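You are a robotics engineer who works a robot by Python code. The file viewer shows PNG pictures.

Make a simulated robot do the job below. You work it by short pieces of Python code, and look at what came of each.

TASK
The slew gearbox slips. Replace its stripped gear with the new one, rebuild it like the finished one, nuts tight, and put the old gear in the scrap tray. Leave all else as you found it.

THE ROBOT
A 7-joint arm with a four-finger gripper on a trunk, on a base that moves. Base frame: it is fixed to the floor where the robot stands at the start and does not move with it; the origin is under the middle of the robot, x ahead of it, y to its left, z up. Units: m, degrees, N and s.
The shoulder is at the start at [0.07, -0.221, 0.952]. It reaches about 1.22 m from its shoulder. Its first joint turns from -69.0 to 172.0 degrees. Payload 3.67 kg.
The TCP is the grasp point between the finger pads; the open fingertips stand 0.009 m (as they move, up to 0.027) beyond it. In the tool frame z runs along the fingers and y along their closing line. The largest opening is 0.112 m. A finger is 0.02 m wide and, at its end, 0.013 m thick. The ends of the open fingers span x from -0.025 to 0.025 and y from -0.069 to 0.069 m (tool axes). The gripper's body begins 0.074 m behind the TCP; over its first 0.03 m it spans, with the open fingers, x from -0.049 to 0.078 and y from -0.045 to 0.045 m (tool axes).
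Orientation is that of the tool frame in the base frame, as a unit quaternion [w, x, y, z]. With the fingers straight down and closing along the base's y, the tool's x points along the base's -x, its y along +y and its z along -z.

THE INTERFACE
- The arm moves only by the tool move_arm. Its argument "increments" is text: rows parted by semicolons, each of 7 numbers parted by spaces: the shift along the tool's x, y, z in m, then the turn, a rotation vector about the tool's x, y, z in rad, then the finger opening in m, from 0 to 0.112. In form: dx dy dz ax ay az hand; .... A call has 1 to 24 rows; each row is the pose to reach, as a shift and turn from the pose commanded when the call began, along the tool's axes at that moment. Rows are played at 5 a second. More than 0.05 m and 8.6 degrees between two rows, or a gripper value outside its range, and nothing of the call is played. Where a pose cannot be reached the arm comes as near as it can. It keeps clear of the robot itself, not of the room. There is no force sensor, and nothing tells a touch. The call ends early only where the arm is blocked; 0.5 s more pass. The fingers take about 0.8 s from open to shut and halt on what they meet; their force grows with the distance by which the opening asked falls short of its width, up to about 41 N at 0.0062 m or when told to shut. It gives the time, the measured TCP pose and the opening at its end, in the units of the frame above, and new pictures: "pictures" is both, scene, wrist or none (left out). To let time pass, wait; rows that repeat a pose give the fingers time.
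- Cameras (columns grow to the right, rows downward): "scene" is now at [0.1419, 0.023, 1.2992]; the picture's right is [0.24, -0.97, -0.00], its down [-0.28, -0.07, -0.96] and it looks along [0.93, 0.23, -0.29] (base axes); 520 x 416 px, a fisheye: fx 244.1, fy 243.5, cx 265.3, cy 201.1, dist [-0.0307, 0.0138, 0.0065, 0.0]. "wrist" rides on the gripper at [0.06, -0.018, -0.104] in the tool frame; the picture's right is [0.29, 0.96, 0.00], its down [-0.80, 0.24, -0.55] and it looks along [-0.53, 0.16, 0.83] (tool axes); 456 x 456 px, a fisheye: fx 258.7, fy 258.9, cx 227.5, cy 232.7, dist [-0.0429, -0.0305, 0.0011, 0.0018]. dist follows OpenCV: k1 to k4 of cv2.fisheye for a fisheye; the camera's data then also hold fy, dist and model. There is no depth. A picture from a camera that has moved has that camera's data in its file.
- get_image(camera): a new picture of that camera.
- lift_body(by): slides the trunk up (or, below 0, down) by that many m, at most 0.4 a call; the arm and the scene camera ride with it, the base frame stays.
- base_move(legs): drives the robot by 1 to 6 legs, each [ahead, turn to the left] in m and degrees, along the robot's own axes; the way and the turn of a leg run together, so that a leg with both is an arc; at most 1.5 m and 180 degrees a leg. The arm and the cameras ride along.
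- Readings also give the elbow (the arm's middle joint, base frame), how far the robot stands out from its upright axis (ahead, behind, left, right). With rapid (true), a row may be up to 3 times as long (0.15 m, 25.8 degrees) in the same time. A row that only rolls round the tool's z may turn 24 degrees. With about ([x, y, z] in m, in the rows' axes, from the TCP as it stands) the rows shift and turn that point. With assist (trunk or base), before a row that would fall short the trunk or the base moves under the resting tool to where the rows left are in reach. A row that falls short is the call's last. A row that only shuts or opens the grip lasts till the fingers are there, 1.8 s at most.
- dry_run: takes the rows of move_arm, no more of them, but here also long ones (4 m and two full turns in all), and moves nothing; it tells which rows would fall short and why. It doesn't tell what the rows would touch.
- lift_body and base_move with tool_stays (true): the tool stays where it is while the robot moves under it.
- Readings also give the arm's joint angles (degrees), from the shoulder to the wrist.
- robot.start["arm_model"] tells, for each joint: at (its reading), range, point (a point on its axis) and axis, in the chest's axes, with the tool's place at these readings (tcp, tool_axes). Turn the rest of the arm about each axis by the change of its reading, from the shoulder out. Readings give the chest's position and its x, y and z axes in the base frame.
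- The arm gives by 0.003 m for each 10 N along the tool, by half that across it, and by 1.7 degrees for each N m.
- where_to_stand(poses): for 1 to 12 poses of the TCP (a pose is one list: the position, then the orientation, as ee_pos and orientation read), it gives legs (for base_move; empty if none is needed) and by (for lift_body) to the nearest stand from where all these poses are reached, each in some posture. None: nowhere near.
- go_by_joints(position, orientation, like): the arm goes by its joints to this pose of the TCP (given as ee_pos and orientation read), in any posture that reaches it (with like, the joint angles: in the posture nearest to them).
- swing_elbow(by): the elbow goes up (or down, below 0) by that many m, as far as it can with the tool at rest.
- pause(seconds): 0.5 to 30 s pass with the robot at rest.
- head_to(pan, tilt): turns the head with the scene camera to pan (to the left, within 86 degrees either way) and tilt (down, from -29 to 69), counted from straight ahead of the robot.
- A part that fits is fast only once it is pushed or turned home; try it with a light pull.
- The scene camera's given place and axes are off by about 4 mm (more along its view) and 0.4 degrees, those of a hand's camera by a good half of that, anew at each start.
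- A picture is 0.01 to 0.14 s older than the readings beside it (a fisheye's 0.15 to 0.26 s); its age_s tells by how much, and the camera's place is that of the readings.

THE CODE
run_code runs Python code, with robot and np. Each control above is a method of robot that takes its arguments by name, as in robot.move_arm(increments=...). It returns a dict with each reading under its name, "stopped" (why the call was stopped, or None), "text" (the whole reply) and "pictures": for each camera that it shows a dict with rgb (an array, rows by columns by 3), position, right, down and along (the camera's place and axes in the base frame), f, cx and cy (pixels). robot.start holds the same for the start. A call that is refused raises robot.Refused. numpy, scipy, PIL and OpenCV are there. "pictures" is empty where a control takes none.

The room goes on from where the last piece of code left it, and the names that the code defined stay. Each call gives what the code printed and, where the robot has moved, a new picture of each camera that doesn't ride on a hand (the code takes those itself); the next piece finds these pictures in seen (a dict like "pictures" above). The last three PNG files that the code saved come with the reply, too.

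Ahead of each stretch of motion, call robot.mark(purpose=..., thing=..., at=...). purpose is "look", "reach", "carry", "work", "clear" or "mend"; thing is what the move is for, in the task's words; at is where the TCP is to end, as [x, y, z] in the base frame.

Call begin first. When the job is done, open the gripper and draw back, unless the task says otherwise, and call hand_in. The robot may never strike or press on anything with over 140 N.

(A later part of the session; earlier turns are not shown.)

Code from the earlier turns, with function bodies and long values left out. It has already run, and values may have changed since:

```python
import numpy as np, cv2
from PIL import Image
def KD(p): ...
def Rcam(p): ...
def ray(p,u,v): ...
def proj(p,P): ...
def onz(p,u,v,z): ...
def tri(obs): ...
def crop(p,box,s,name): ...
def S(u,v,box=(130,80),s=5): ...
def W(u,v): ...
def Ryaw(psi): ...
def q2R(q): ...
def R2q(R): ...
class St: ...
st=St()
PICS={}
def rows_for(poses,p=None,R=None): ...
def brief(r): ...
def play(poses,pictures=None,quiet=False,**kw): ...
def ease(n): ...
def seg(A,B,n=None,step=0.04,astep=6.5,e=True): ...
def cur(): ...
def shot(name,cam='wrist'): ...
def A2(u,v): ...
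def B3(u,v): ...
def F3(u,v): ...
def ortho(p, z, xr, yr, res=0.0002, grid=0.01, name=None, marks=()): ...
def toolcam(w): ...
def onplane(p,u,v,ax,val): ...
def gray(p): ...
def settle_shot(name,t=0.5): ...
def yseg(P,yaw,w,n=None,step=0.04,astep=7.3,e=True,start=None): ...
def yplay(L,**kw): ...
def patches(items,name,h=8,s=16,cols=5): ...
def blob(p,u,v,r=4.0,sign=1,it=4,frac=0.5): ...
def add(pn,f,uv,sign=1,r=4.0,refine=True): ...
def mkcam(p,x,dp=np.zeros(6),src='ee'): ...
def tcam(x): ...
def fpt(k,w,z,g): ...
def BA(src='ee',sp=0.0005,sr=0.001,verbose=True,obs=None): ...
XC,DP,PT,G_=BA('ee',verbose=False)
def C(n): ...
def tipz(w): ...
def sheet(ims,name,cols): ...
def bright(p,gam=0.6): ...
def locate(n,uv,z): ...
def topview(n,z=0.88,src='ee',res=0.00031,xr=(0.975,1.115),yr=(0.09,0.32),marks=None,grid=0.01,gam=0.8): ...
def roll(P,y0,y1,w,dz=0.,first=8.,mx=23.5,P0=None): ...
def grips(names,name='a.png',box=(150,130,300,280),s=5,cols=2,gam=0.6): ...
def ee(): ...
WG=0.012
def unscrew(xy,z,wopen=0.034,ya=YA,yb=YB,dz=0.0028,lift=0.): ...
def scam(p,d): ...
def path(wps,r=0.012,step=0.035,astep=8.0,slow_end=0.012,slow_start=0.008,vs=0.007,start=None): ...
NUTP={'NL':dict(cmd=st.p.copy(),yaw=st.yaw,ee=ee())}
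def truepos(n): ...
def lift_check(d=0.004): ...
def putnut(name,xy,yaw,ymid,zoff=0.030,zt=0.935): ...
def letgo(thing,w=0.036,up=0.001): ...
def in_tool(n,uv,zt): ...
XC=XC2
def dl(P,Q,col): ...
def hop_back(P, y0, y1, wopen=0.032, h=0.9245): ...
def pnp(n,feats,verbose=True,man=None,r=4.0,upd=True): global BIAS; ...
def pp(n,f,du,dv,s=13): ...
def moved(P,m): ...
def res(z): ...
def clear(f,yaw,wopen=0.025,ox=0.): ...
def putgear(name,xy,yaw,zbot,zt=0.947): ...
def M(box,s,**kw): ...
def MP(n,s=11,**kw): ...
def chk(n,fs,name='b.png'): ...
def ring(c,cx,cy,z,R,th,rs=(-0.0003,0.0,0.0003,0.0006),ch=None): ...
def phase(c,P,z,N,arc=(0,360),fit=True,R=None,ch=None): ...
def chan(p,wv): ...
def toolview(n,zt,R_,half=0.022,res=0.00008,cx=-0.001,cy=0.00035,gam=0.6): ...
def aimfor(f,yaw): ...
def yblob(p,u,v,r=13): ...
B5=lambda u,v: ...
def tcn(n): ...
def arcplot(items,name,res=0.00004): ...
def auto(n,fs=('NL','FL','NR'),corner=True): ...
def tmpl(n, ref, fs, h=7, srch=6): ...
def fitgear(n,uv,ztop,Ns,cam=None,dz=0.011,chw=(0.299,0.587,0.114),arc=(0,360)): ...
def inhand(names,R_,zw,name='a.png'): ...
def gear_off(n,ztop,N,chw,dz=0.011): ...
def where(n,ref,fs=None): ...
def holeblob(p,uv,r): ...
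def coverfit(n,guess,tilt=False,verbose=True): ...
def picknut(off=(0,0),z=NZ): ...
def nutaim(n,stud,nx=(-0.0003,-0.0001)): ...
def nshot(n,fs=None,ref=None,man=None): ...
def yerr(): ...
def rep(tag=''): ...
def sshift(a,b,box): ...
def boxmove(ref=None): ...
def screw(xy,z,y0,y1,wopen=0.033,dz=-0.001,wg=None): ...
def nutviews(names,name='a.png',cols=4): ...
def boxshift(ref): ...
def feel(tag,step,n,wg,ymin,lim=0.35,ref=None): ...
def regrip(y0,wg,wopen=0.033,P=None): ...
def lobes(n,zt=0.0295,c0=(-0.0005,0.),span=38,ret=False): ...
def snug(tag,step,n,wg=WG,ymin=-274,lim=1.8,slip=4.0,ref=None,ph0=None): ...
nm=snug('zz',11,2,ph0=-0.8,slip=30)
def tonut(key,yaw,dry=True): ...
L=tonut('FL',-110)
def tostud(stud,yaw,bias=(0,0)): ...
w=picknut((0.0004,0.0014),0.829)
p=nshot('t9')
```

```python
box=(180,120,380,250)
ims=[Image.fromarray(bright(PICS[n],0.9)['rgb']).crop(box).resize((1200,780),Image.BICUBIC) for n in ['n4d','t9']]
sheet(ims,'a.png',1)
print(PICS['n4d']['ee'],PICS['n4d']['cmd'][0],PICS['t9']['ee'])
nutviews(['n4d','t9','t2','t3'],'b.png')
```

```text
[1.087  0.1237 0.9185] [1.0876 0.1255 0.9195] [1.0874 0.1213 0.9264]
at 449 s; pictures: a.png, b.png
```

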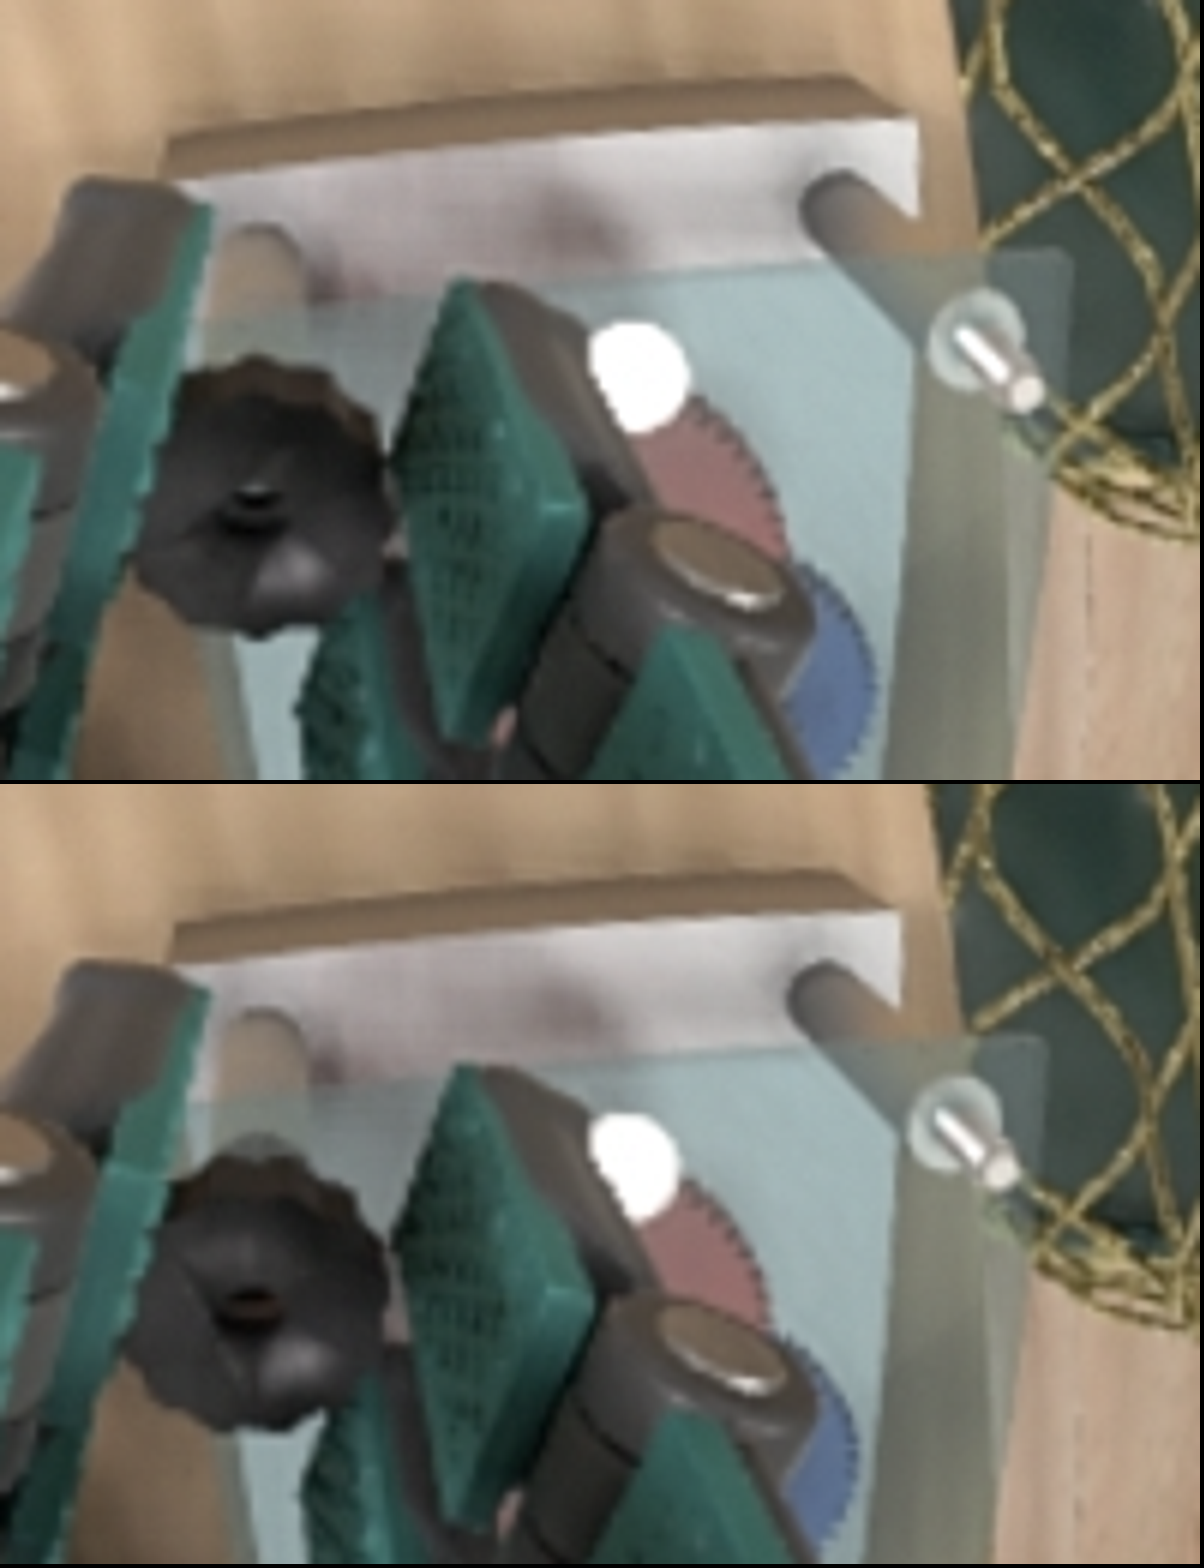

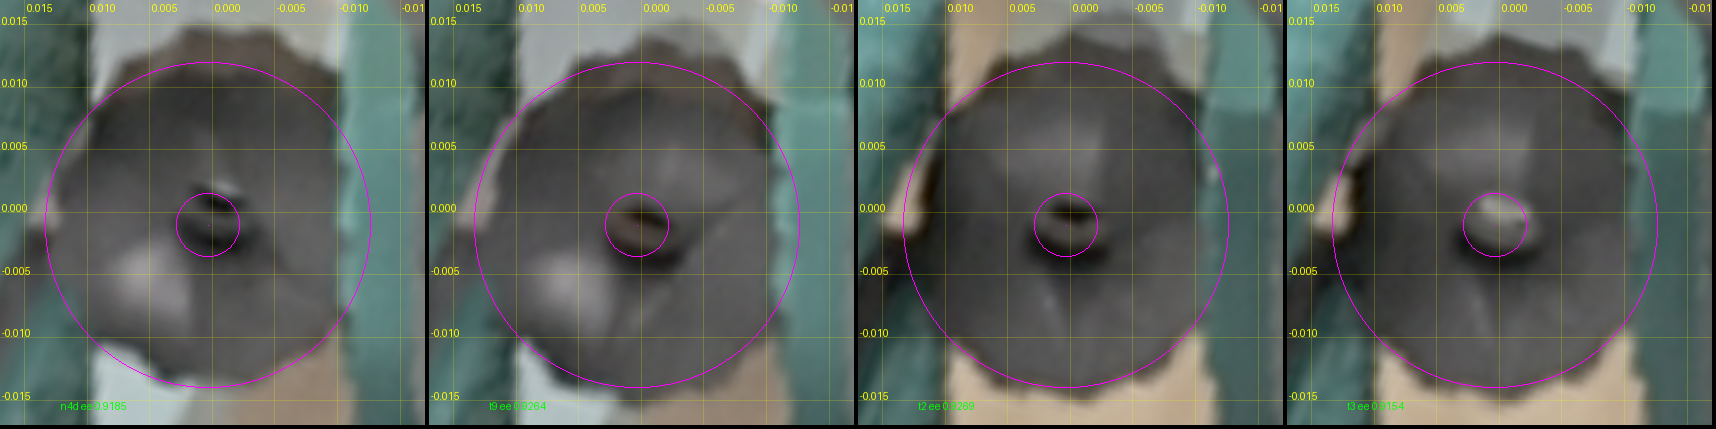

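```python
c=mkcam(PICS['n4d'],XC); DP['n4d']=np.zeros(6)
ref=M((180,120),6,aNR=(1025,392),aC=(917,122),aF=(262,228),aP=(835,172),aS=(978,340),aE=(168,137))
zz=dict(aNR=0.890,aC=0.825,aF=0.825,aP=0.825,aS=0.876,aE=0.80)
for k,uv in ref.items(): PT[k]=onz(c,uv[0],uv[1],zz[k]); print(k,PT[k])
PICS['n4d']['obs']=ref; BIAS=np.zeros(3)
F2=list(ref)
man=tmpl('t9','n4d',F2,srch=8); print(man.keys())
pnp('t9',[],man=man)
print('to go (n4d TCP - t9 TCP)',(PICS['n4d']['ee']-truepos('t9'))*1000)
def postview(n,z,R_=0.006):
    zt=(truepos(n)[2] if n in DP else PICS[n]['ee'][2])-z
    c=tcam(XC); c['rgb']=PICS[n]['rgb']
    return ortho(bright(c,0.9),zt,(-0.012,0.012),(-0.012,0.012),0.00006,grid=0.002,marks=[(-0.001,0.,R_)])
sheet([postview(n,z) for z in (0.876,0.825) for n in ['t2','t3','t9','n4d']],'a.png',4)
```

```text
aNR [1.0079 0.1188 0.89  ]
aC [0.9955 0.106  0.825 ]
aF [1.0872 0.1193 0.825 ]
aP [1.0078 0.1138 0.825 ]
aS [1.0074 0.1187 0.876 ]
aE [1.1008 0.1114 0.8   ]
dict_keys(['aNR', 'aC', 'aF', 'aP', 'aS', 'aE'])
t9 true [1.0878 0.1212 0.9255] true-cmd [-0.9 -1.4 -0. ] bias [ 0.4 -0.1 -0.9] [ 0.01 -0.    0.02] res {'aNR': [-0.2, 0.0], 'aC': [0.1, -0.1], 'aF': [0.3, 0.6], 'aP': [0.0, -0.1], 'aS': [0.0, -0.1], 'aE': [-0.1, 0.8]}
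to go (n4d TCP - t9 TCP) [-0.8179  2.5077 -6.9847]
at 449 s; pictures: a.png
```

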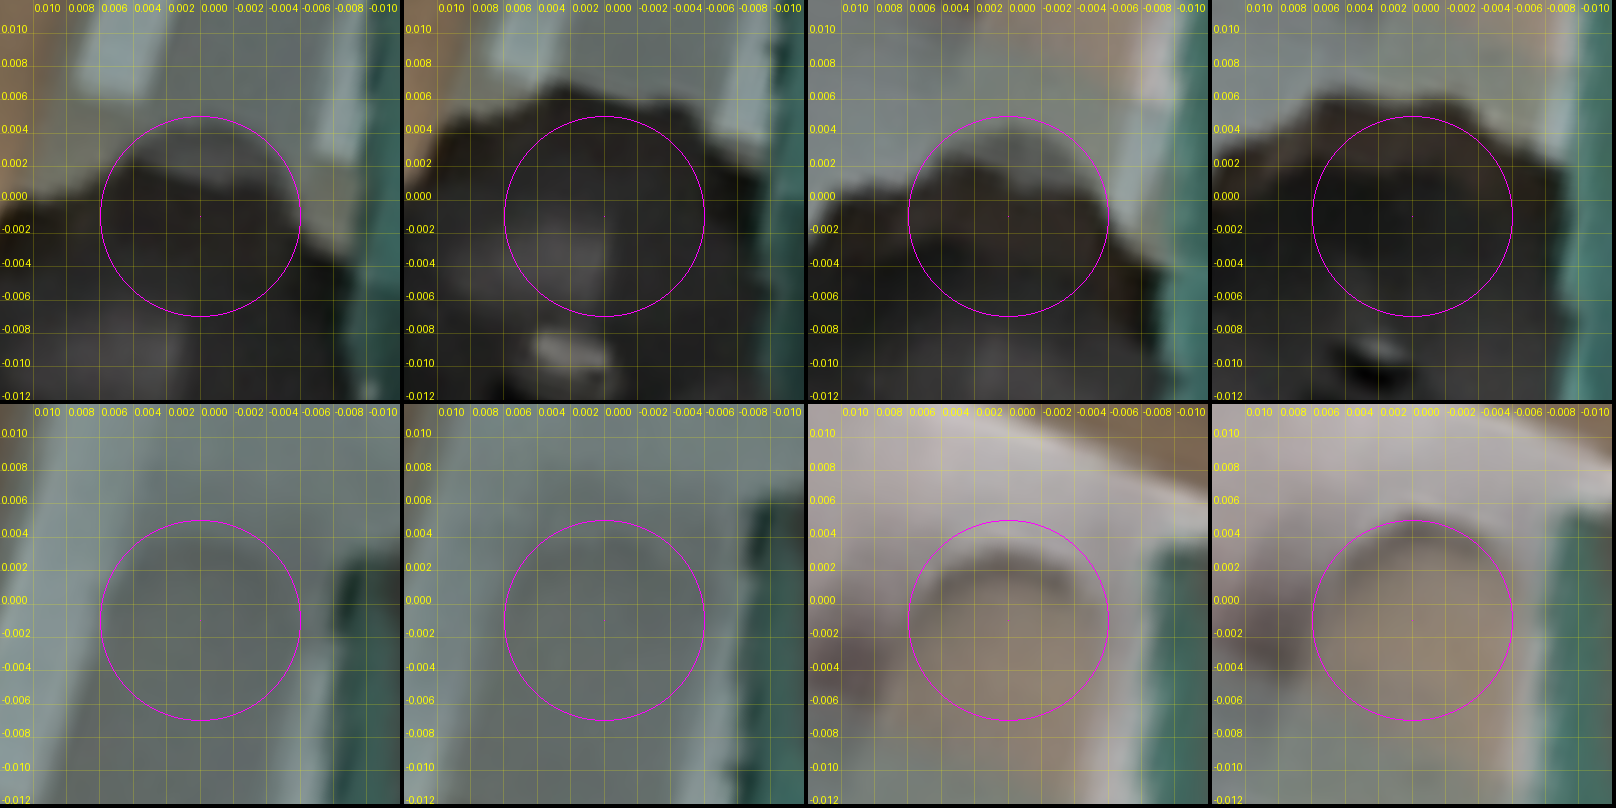

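```python
P=st.p+np.array([-0.0005,0.0016,0]); P[2]=0.9155
yplay([(np.r_[P[:2],0.9225],st.yaw,WG),(np.r_[P[:2],0.9185],st.yaw,WG),(P,st.yaw,WG)],quiet=True)
nshot('t10',F2,'t9'); print('n4d TCP - now',(PICS['n4d']['ee']-truepos('t10'))*1000)
nutviews(['t9','t10','t3','n4d'])
```

```text
t10 ee [1.0874, 0.1243, 0.9218] err [-0.9  0.1  6.3] roterr [-0.06  0.09 -0.03] w 0.024 cam in tool [ 0.0619 -0.0184 -0.1024]
t10 true [1.0878 0.1232 0.9211] true-cmd [-0.4 -0.9  5.6] bias [ 0.4 -1.1 -0.7] [ 0.01 -0.01  0.02] res {'aNR': [0.0, -0.2], 'aC': [-0.1, 0.0], 'aF': [0.1, 1.0], 'aP': [-0.1, 0.0], 'aS': [0.1, -0.0], 'aE': [-0.1, 1.2]}
n4d TCP - now [-0.8318  0.4584 -2.5614]
at 450 s; pictures: scene, a.png
```

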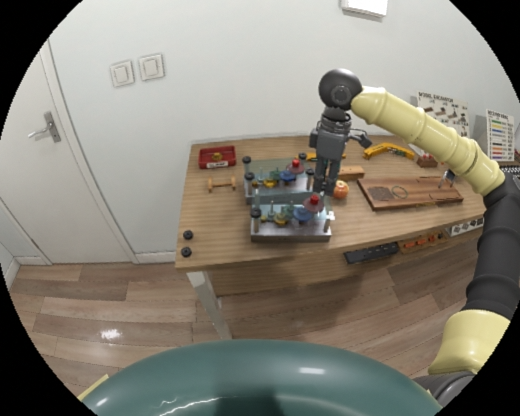

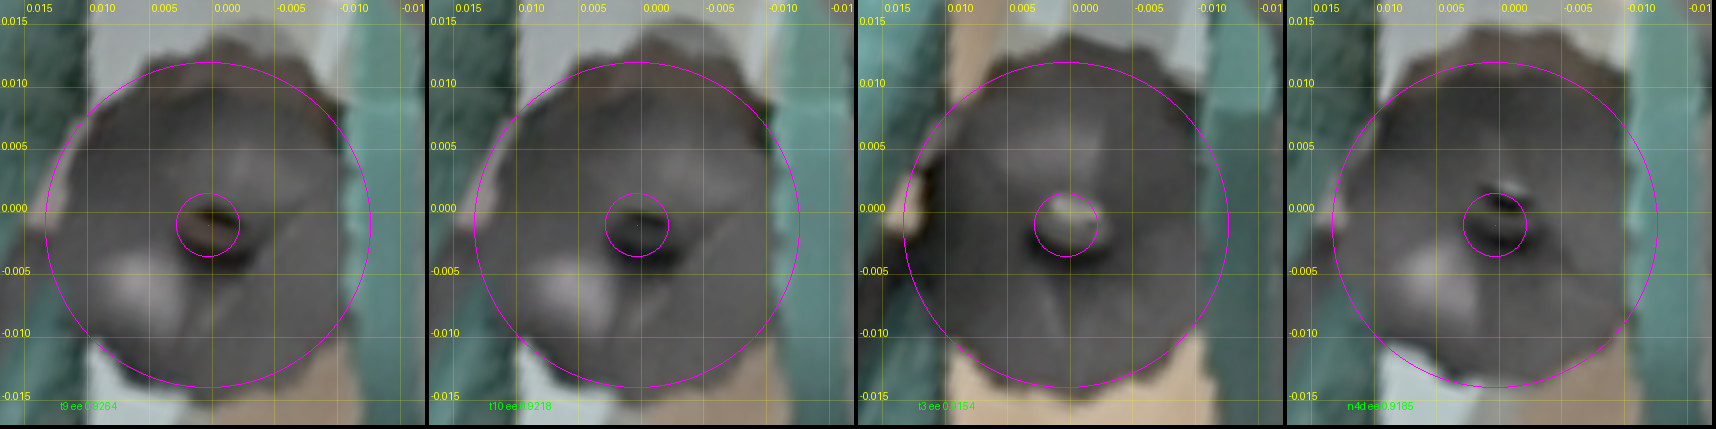

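```python
def tv(n,zt,marks,half=0.017,res=0.00007,gam=0.6):
    c=tcam(XC); c['rgb']=PICS[n]['rgb']
    return ortho(bright(c,gam),zt,(-half,half),(-half,half),res,grid=0.002,marks=marks)
ims=[]
for n,zb,cx,cy in [('t10',0.0311,-0.0022,0.0),('n4d',0.031,-0.001,0.),('t3',0.0304,-0.0013,0.)]:
    z=truepos(n)[2]
    ims+=[tv(n,zb-0.010,[(cx,cy,0.013),(cx,cy,0.003)],gam=0.45),tv(n,zb,[(cx,cy,0.013)]),tv(n,z-0.876,[(cx,cy,0.006)],gam=0.9),tv(n,z-0.825,[(cx,cy,0.006)],gam=0.9)]
sheet(ims,'a.png',4)
```

```text
at 450 s; pictures: a.png
```

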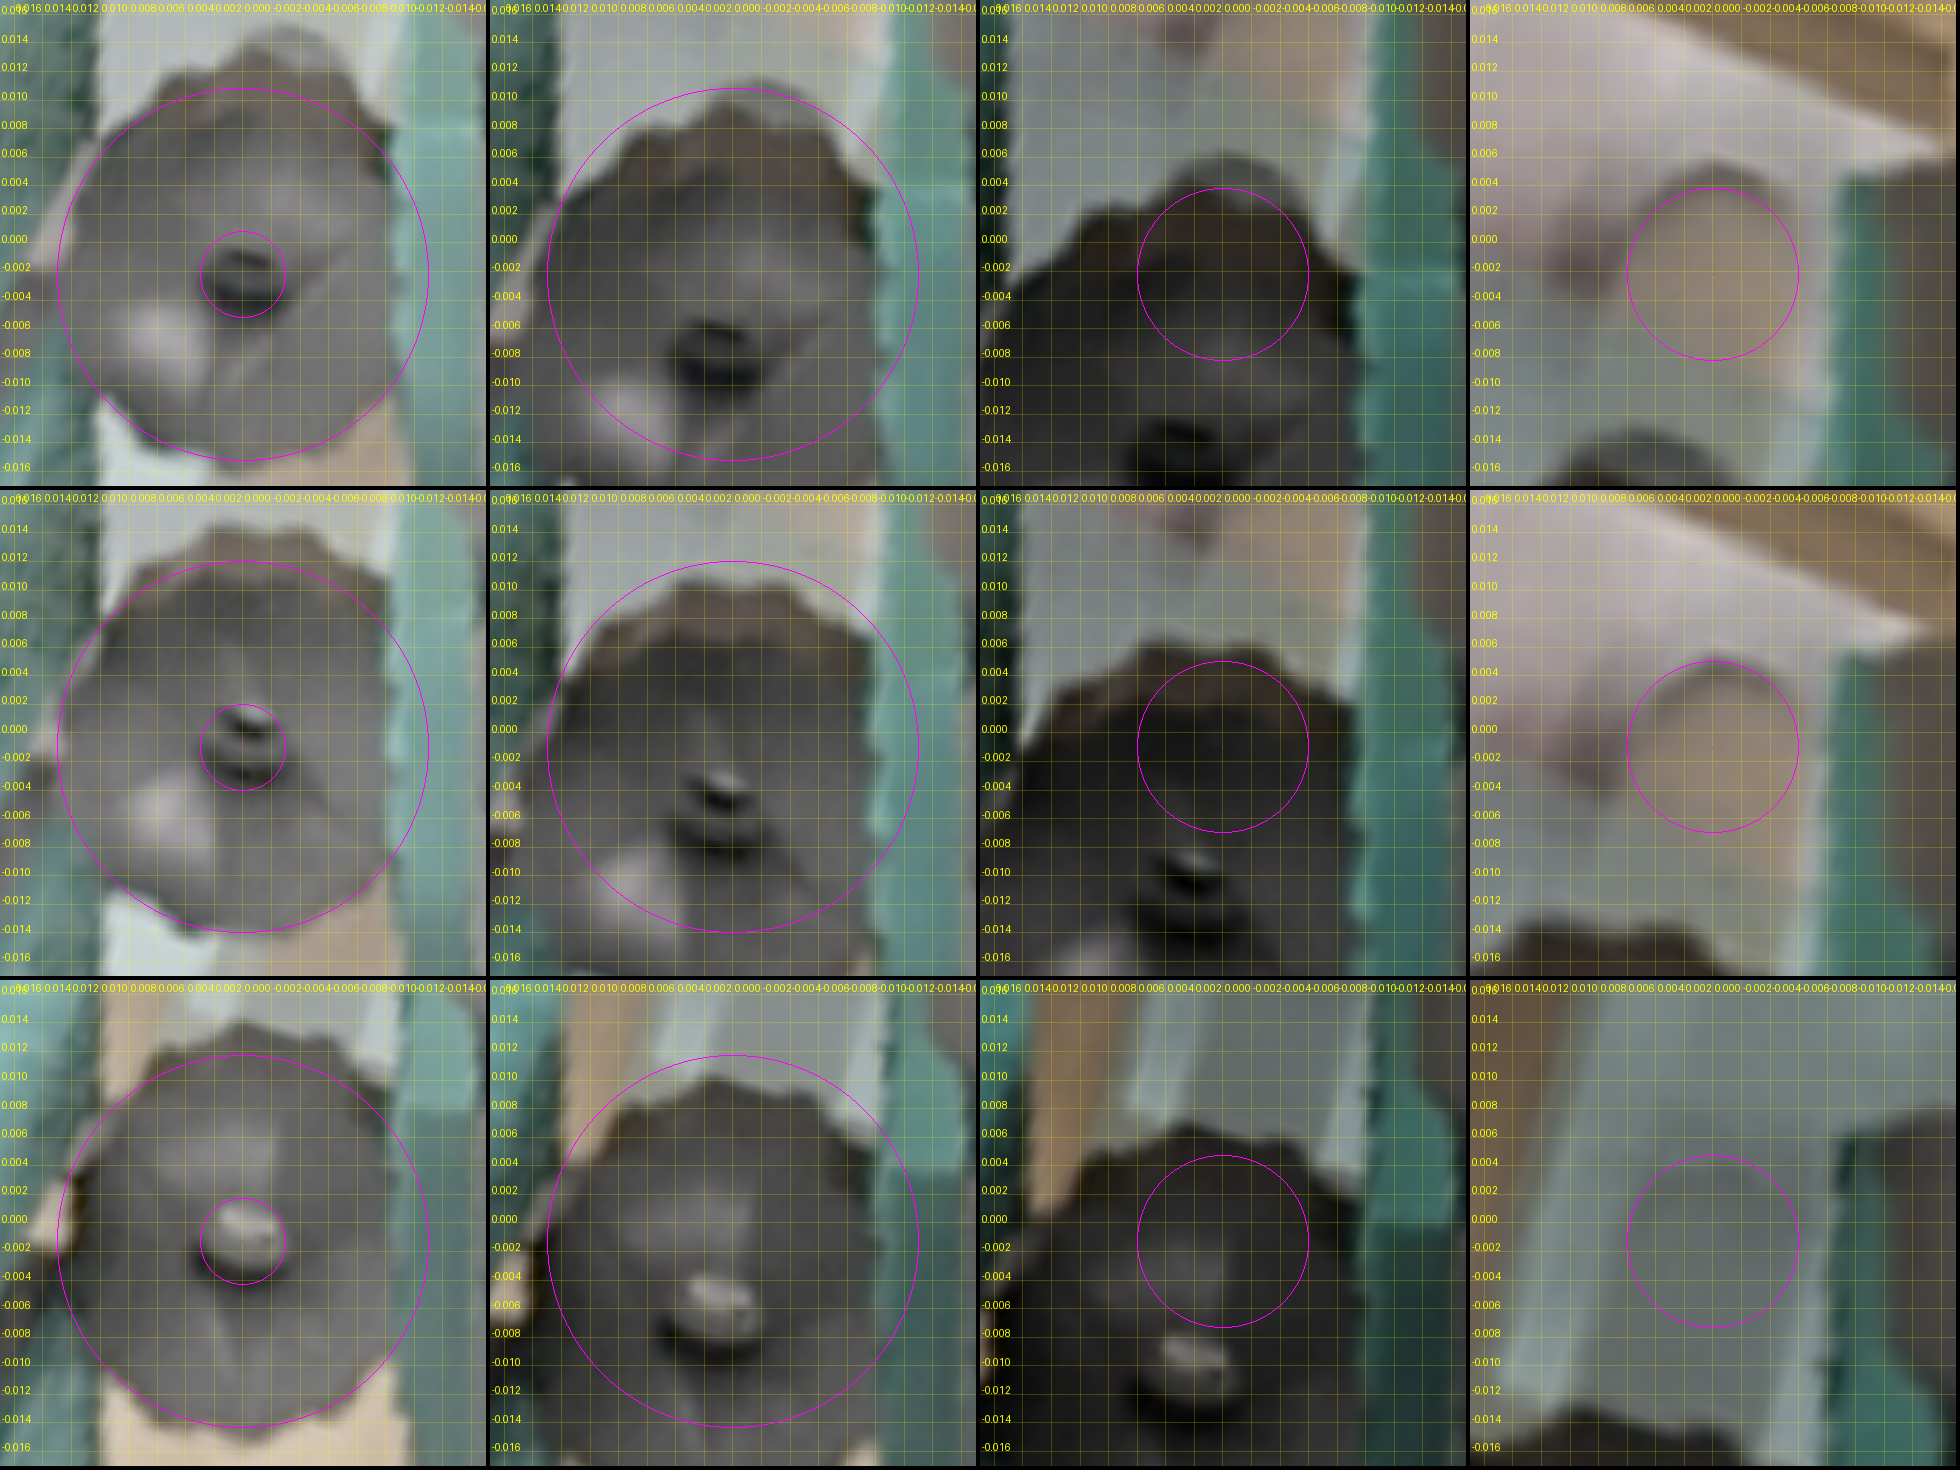

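```python
robot.mark(purpose='mend',thing='nut',at=[PT['FR'][0],PT['FR'][1],0.916])
dv=Ryaw(st.yaw)@np.array([0.0023,-0.0001,0]); P0=st.p.copy(); P1=P0+dv
yplay([(np.r_[P0[:2],0.9203],st.yaw,WG),(np.r_[(P0+dv*0.5)[:2],0.9206],st.yaw,WG),(np.r_[P1[:2],0.9203],st.yaw,WG),(np.r_[P1[:2],0.919],st.yaw,WG),(np.r_[P1[:2],0.9175],st.yaw,WG)],quiet=True)
nshot('t11',F2,'t10'); print('n4d TCP - now',(PICS['n4d']['ee']-truepos('t11'))*1000)
def diag(n,zb,cx,cy):
    z=truepos(n)[2]
    return [tv(n,zb-0.010,[(cx,cy,0.013),(cx,cy,0.003)],gam=0.45),tv(n,z-0.876,[(cx,cy,0.006)],gam=0.9),tv(n,z-0.825,[(cx,cy,0.006)],gam=0.9)]
sheet(diag('t11',0.0311,-0.0024,0.),'a.png',3)
```

```text
t11 ee [1.0879, 0.1214, 0.9169] err [ 0.4 -0.6 -0.6] roterr [-0.06  0.09 -0.03] w 0.024 cam in tool [ 0.0619 -0.0174 -0.1044]
t11 true [1.0875 0.1219 0.9169] true-cmd [-0.1 -0.1 -0.6] bias [-0.4  0.5 -0. ] [0.   0.   0.01] res {'aNR': [-0.1, 0.1], 'aC': [0.1, 0.1], 'aF': [0.0, 0.5], 'aP': [0.1, -0.2], 'aS': [-0.0, -0.2], 'aE': [-1.1, 2.0]}
n4d TCP - now [-0.4714  1.842   1.6414]
at 452 s; pictures: scene, a.png
```

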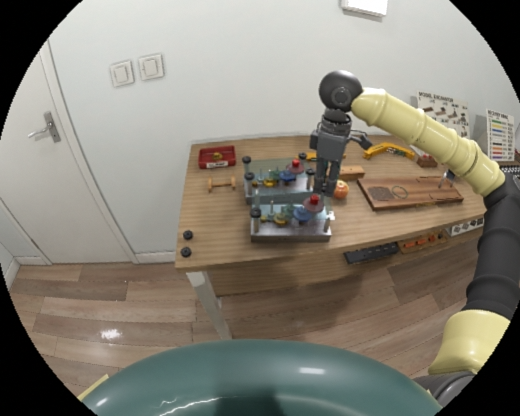

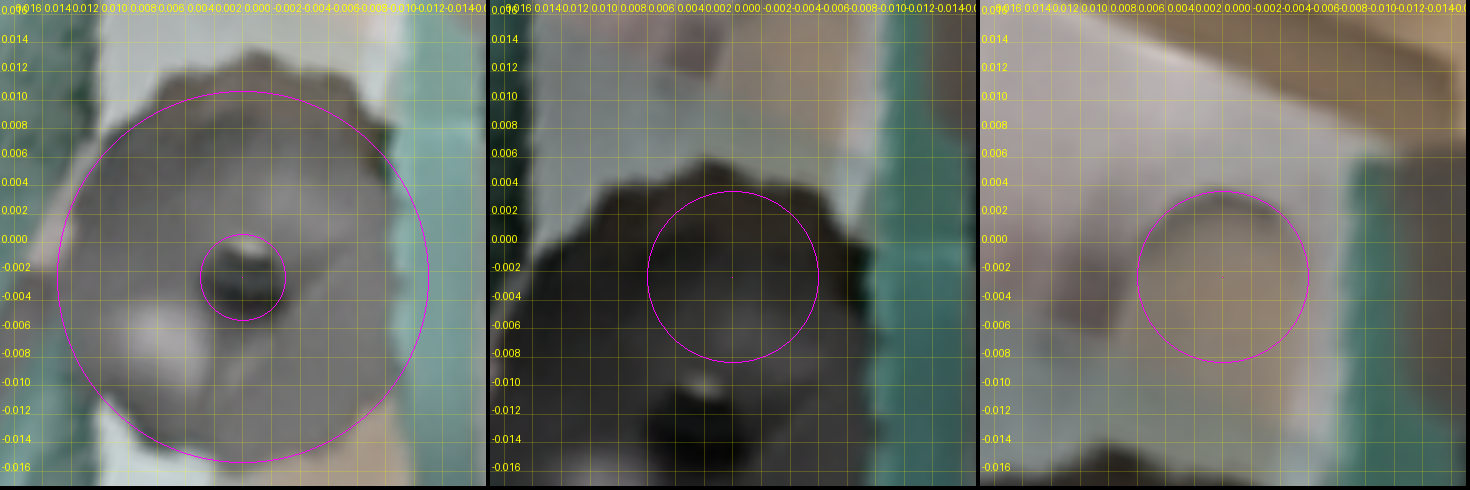

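```python
XY=np.array([1.0882,0.1243])
P=np.r_[st.p[:2],0.9152]; Q=np.r_[XY,0.9158]
yplay([(P,69,WG),(P,69,0.031),(Q,69,0.031),(Q,69,WG)],quiet=True); rep('grip')
nshot('t12',F2,'t11'); print('n4d TCP - now',(PICS['n4d']['ee']-truepos('t12'))*1000)
sheet(diag('t12',0.030,-0.0005,0.),'a.png',3)
```

```text
grip ee [1.0879 0.1211 0.9139] err [-0.3 -3.2 -1.9] yaw 69.0 err -0.03 w 0.0237 q7 -170.7 elb [ 0.96  -0.321  1.017]
t12 ee [1.0879, 0.1211, 0.9139] err [-0.3 -3.2 -1.9] roterr [-0.22  0.12 -0.03] w 0.0237 cam in tool [ 0.0604 -0.017  -0.104 ]
t12 true [1.0877 0.1224 0.9139] true-cmd [-0.5 -1.9 -1.9] bias [-0.2  1.3 -0. ] [ 0.01 -0.    0.01] res {'aNR': [0.0, -0.1], 'aC': [0.3, 0.2], 'aF': [-0.1, 0.7], 'aP': [0.1, -0.0], 'aS': [-0.1, -0.2], 'aE': [-1.1, 2.5]}
n4d TCP - now [-0.6997  1.26    4.6426]
at 454 s; pictures: scene, a.png
```

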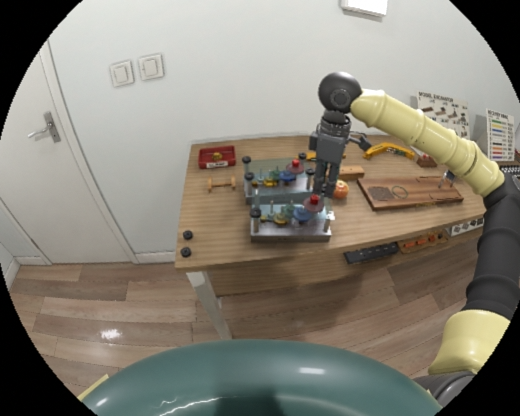

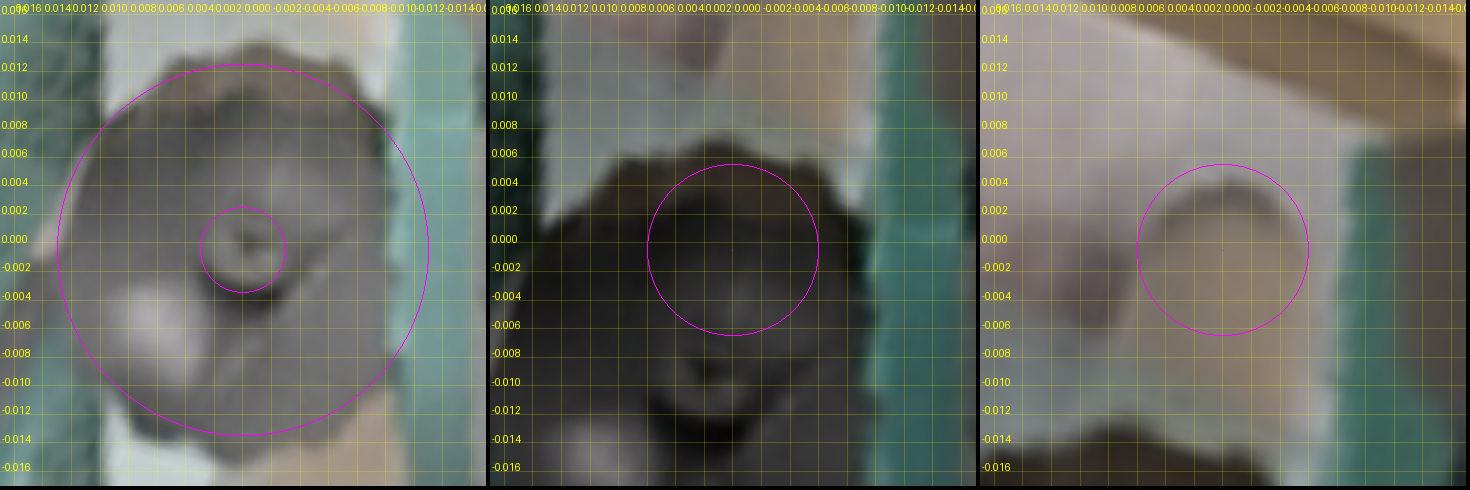

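```python
ims=[Image.fromarray(bright(PICS[n],0.8)['rgb']).crop((130,90,350,270)).resize((880,720),Image.BICUBIC) for n in ['n4b','n4c']]
sheet(ims,'a.png',2)
for n in ['n4b','n4c']:
    R_=PICS[n]['cmd'][1]; print(n,PICS[n]['ee'],np.degrees(np.arctan2(-R_[1,0],-R_[0,0])), PICS[n]['eR'].T@(PT['R']-PT['FR']))
sheet([tv('n4c',0.9104-0.893,[(0,0,0.0348)],half=0.06,res=0.00015,gam=0.8),tv('n4c',0.027,[(0,0,0.0348)],half=0.06,res=0.00015,gam=0.8)],'b.png',2)
print(np.linalg.norm((PT['R']-PT['FR'])[:2]),np.linalg.norm((PT['Rpin']-PT['FR'])[:2]))
```

```text
n4b [1.087  0.1243 0.9101] 94.00000000000001 [-0.03    0.0339 -0.0043]
n4c [1.0871 0.1245 0.9104] -176.0 [-0.0338 -0.03   -0.0046]
0.045226443693061544 0.043915115930985384
at 454 s; pictures: a.png, b.png
```

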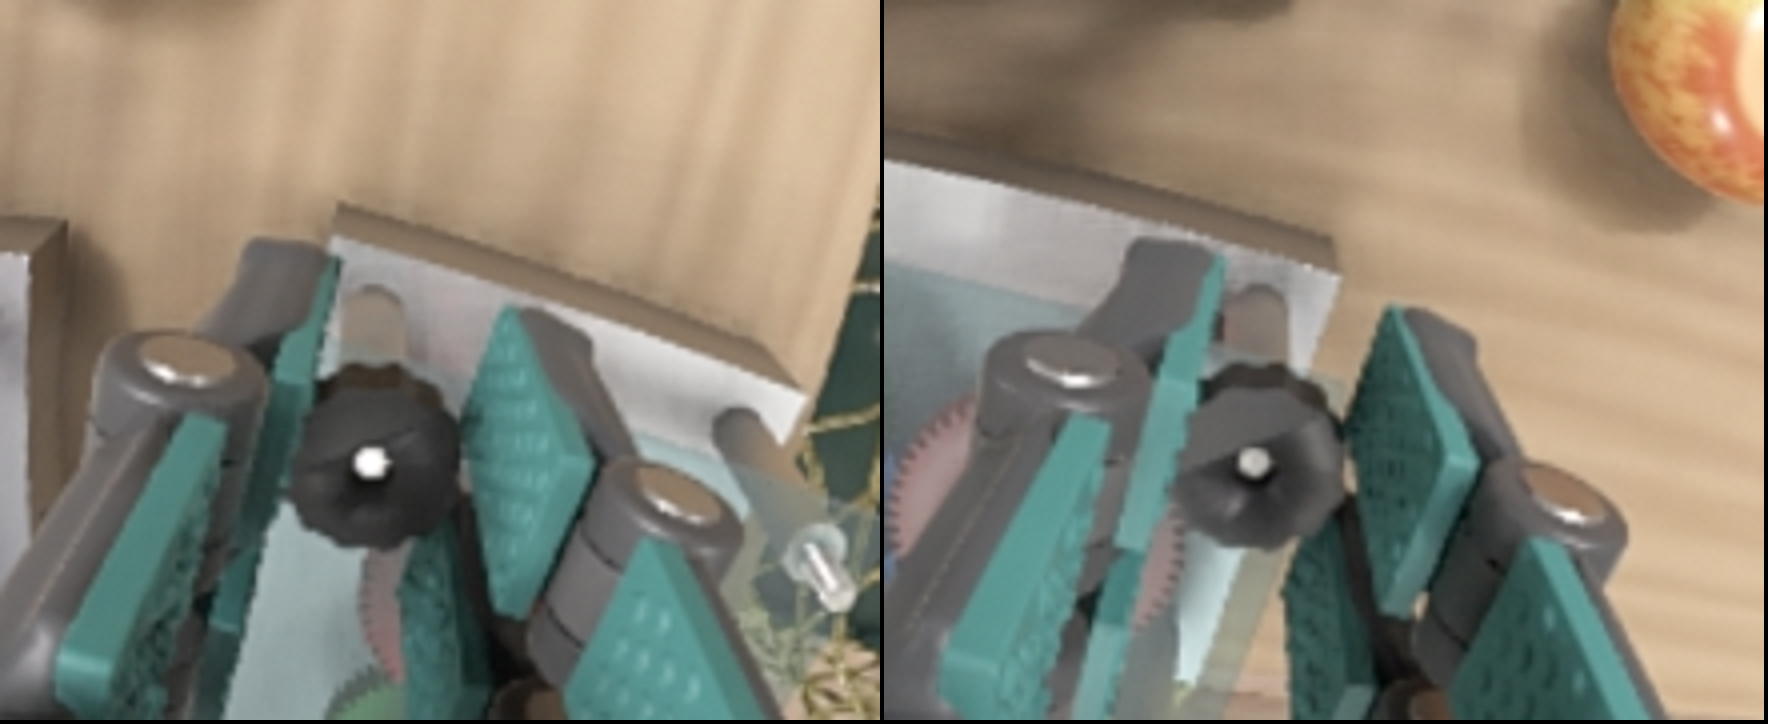

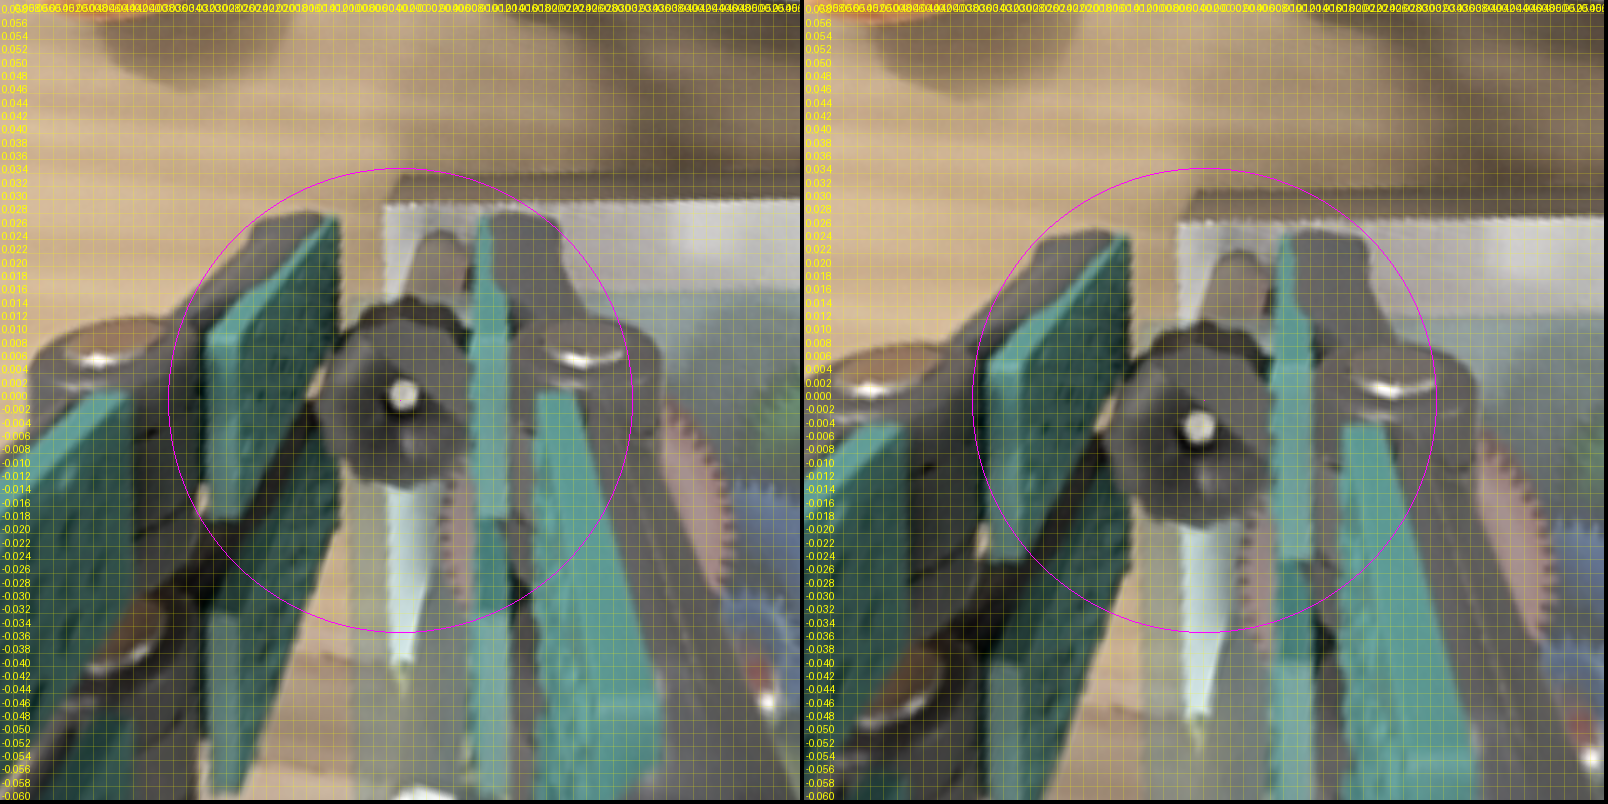

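```python
XY=np.array([1.0882,0.1261]); Q=np.r_[XY,0.9165]
yplay([(st.p,69,0.031),(Q,69,0.031),(Q,69,WG)],quiet=True); rep('grip')
nshot('t13',F2,'t12'); print('n4d TCP - now',(PICS['n4d']['ee']-truepos('t13'))*1000)
sheet(diag('t13',0.030,-0.0005,0.),'a.png',3)
```

```text
grip ee [1.0878 0.1233 0.9145] err [-0.4 -2.8 -2. ] yaw 69.0 err -0.03 w 0.024 q7 -170.6 elb [ 0.956 -0.322  1.015]
t13 ee [1.0878, 0.1233, 0.9145] err [-0.4 -2.8 -2. ] roterr [-0.1   0.35 -0.03] w 0.024 cam in tool [ 0.0607 -0.0187 -0.1028]
t13 true [1.0887 0.1243 0.9141] true-cmd [ 0.5 -1.8 -2.4] bias [ 0.9  1.  -0.4] [0.01 0.   0.01] res {'aNR': [-0.0, -0.1], 'aC': [0.4, 0.2], 'aF': [-0.0, 0.8], 'aP': [0.1, -0.0], 'aS': [-0.1, -0.1], 'aE': [-0.9, 2.5]}
n4d TCP - now [-1.7491 -0.6352  4.3535]
at 455 s; pictures: scene, a.png
```

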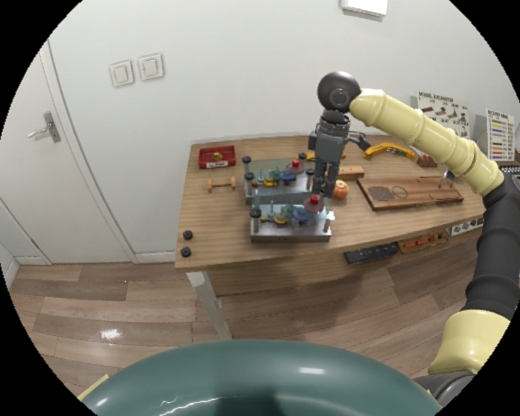

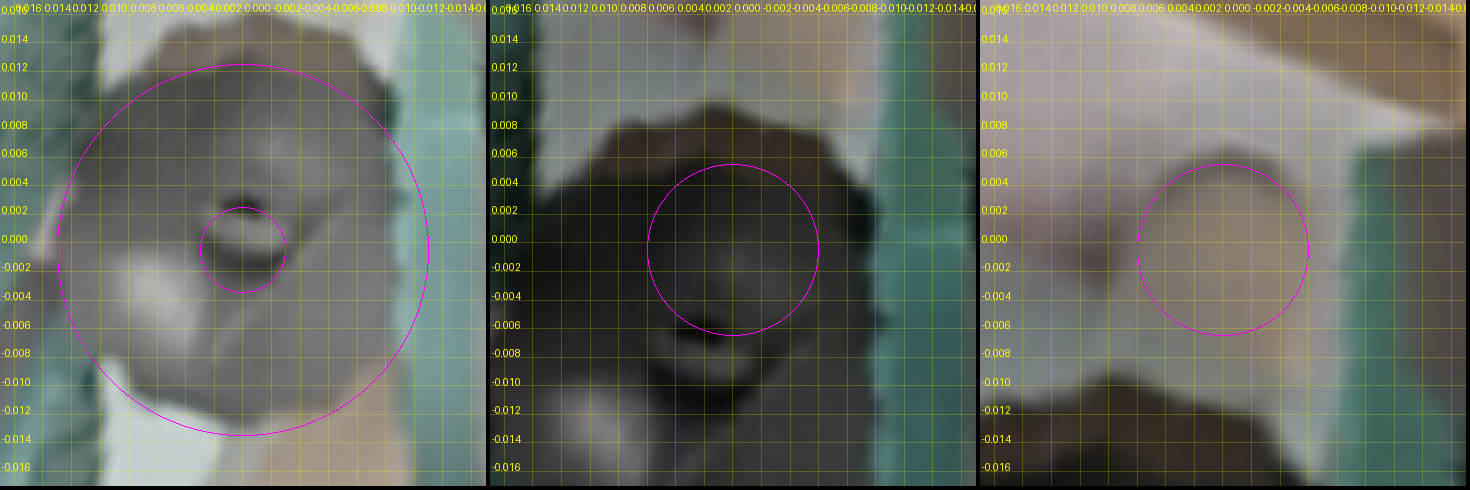

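```python
robot.mark(purpose='work',thing='nut',at=[PT['FR'][0],PT['FR'][1],0.912])
def boxshift2(ref,b1=(262,236,300,246),b2=(246,228,262,247)):
    s=robot.get_image(camera='scene')['pictures']['scene']
    b=sshift(ref,s,(195,143,240,172))[0]
    return sshift(ref,s,b2)[0]-b, sshift(ref,s,(320,231,337,245))[0]-b
SC2=robot.get_image(camera='scene')['pictures']['scene']
XY=np.array([1.0879,0.1256]); P=np.r_[XY,0.915]
yplay([(P,st.yaw,WG)]+roll(P,69,-291,WG,dz=-0.001),quiet=True); rep()
nshot('t14',F2,'t13'); print(boxshift2(SC2))
nutviews(['t13','t14','t4'])
```

```text
ee [1.089  0.1245 0.9131] err [ 1.1 -1.1 -0.9] yaw -291.0 err -0.28 w 0.024 q7 172.4 elb [ 0.844 -0.254  1.298]
t14 ee [1.089, 0.1245, 0.9131] err [ 1.1 -1.1 -0.9] roterr [ 0.16 -0.03 -0.35] w 0.024 cam in tool [ 0.0615 -0.0186 -0.1044]
t14 true [1.0883 0.1247 0.9127] true-cmd [ 0.4 -0.9 -1.3] bias [-0.7  0.2 -0.4] [ 0.02 -0.01  0.01] res {'aNR': [0.1, -0.1], 'aC': [0.3, 0.4], 'aF': [0.0, 0.2], 'aP': [-0.1, -0.0], 'aS': [-0.2, -0.2], 'aE': [-1.2, 1.8]}
(array([0.01, 0.01]), array([-0.17, -0.29]))
at 460 s; pictures: scene, a.png
```

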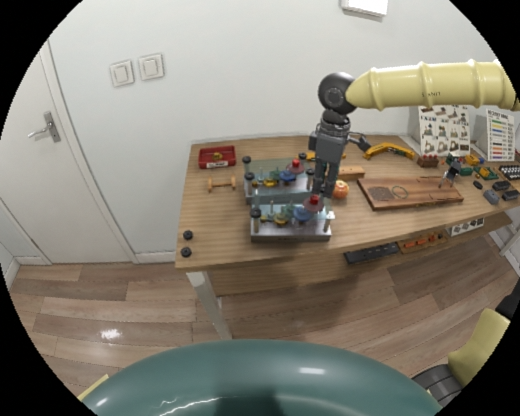

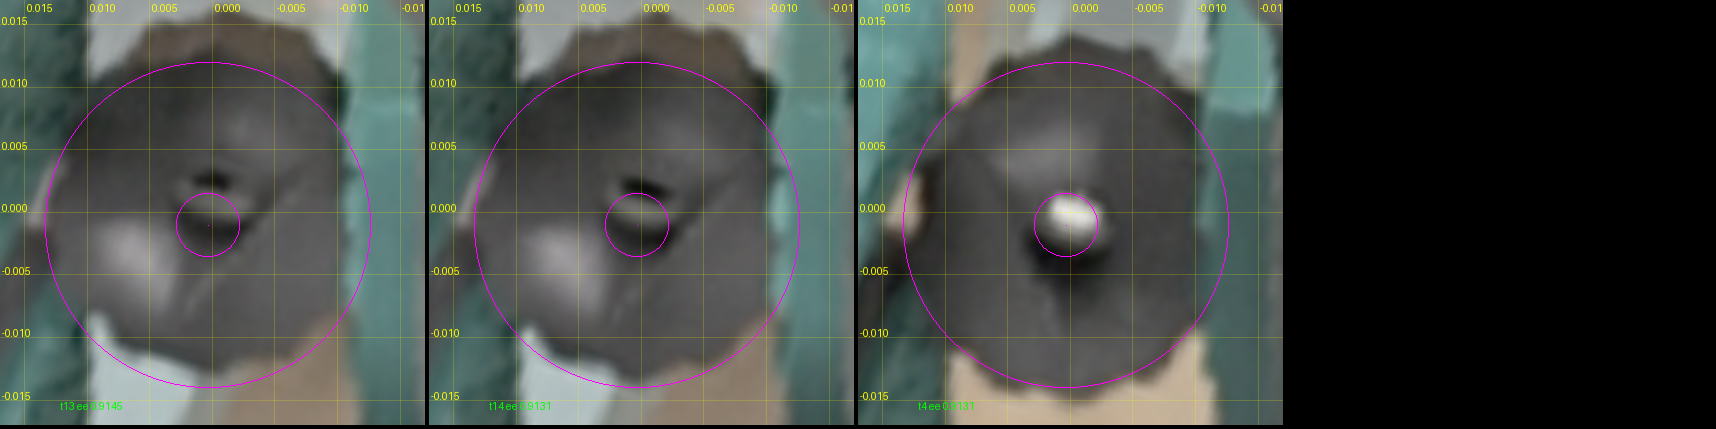

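```python
def stroke_FR(z,y0,y1,tag,dz=-0.001):
    P=np.r_[XY,z]
    yplay(hop_back(P,st.yaw,y0),quiet=True); rep('grip')
    r=robot.get_image(camera='wrist'); p=shot(tag+'a')
    yplay(roll(P,y0,y1,WG,dz=dz),quiet=True); rep('end ')
    p=shot(tag+'b'); print('   lobes',lobes(tag+'a'),lobes(tag+'b'),'box',boxshift2(SC2))
XY=np.array([1.0877,0.1254])
for k,z in enumerate([0.9155,0.915]):
    stroke_FR(z,69,-291,'fr%d'%k)
    if yerr()>0.35: break
nshot('t15',F2,'t14')
nutviews(['t14','fr0b','fr1a','t15'])
```

```text
grip ee [1.0885 0.1244 0.9151] err [ 0.8 -1.  -0.4] yaw 69.0 err -0.10 w 0.0235 q7 -172.3 elb [ 0.945 -0.327  1.061]
end  ee [1.0878 0.1249 0.9141] err [ 0.1 -0.5 -0.4] yaw -291.0 err -0.51 w 0.0235 q7 172.9 elb [ 0.845 -0.26   1.294]
   lobes (np.float64(-0.4), np.float64(0.41), np.float64(12.86)) (np.float64(0.0), np.float64(0.42), np.float64(12.84)) box (array([-0.21,  0.09]), array([-0.45, -0.23]))
grip ee [1.0872 0.1249 0.9132] err [-0.5 -0.5 -1.8] yaw 69.0 err -0.03 w 0.0235 q7 -172.5 elb [ 0.943 -0.327  1.064]
end  ee [1.0866 0.1242 0.9121] err [-1.1 -1.2 -1.9] yaw -291.0 err -0.19 w 0.0235 q7 172.6 elb [ 0.845 -0.256  1.297]
   lobes (np.float64(1.2), np.float64(0.44), np.float64(12.46)) (np.float64(1.4), np.float64(0.41), np.float64(12.42)) box (array([-0.32, -0.05]), array([-0.55, -0.25]))
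t15 ee [1.0866, 0.1242, 0.912] err [-1.1 -1.2 -2. ] roterr [-0.09 -0.06 -0.19] w 0.0235 cam in tool [ 0.0629 -0.0184 -0.1047]
t15 true [1.0878 0.1237 0.912 ] true-cmd [ 0.1 -1.7 -2. ] bias [ 1.2 -0.5 -0. ] [ 0.01 -0.01  0.01] res {'aNR': [0.2, -0.0], 'aC': [0.3, 0.2], 'aF': [-0.0, 0.7], 'aP': [-0.1, -0.1], 'aS': [-0.1, -0.3], 'aE': [-1.5, 2.4]}
at 479 s; pictures: scene, a.png
```

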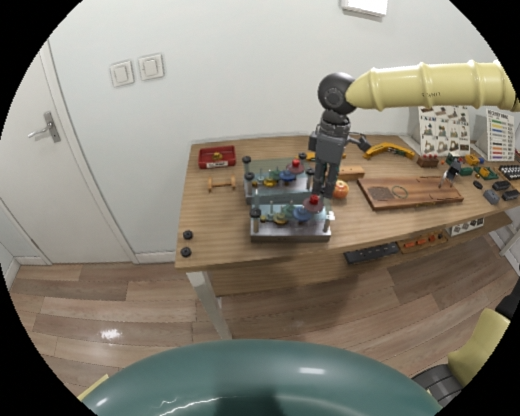

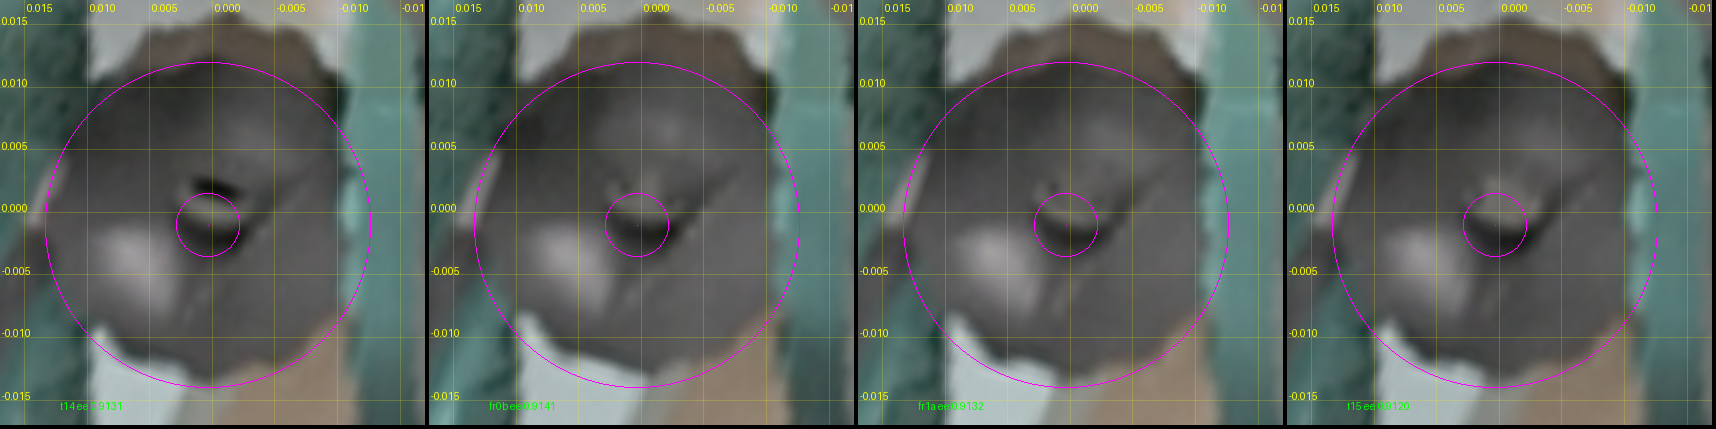

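```python
stroke_FR(0.9152,69,-291,'fr2')
nshot('t16',F2,'t15')
nutviews(['t15','fr2a','t16'])
```

```text
grip ee [1.0876 0.1252 0.915 ] err [-0.1 -0.2 -0.2] yaw 69.0 err -0.35 w 0.0241 q7 -172.4 elb [ 0.943 -0.327  1.064]
end  ee [1.088  0.1243 0.914 ] err [ 0.3 -1.1 -0.2] yaw -291.0 err 0.06 w 0.0236 q7 172.3 elb [ 0.846 -0.259  1.298]
   lobes (np.float64(-0.5), np.float64(0.31), np.float64(13.83)) (np.float64(-0.7), np.float64(0.42), np.float64(13.63)) box (array([-0.32,  0.17]), array([-0.44, -0.12]))
t16 ee [1.088, 0.1243, 0.914] err [ 0.3 -1.1 -0.2] roterr [ 0.35 -0.31 -0.03] w 0.0236 cam in tool [ 0.0619 -0.0176 -0.1037]
t16 true [1.0877 0.1236 0.9134] true-cmd [-0.  -1.8 -0.8] bias [-0.3 -0.7 -0.6] [0.01 0.   0.01] res {'aNR': [-0.0, -0.0], 'aC': [0.4, 0.1], 'aF': [0.1, 0.8], 'aP': [0.0, -0.1], 'aS': [-0.2, -0.1], 'aE': [-1.2, 2.3]}
at 489 s; pictures: scene, a.png
```

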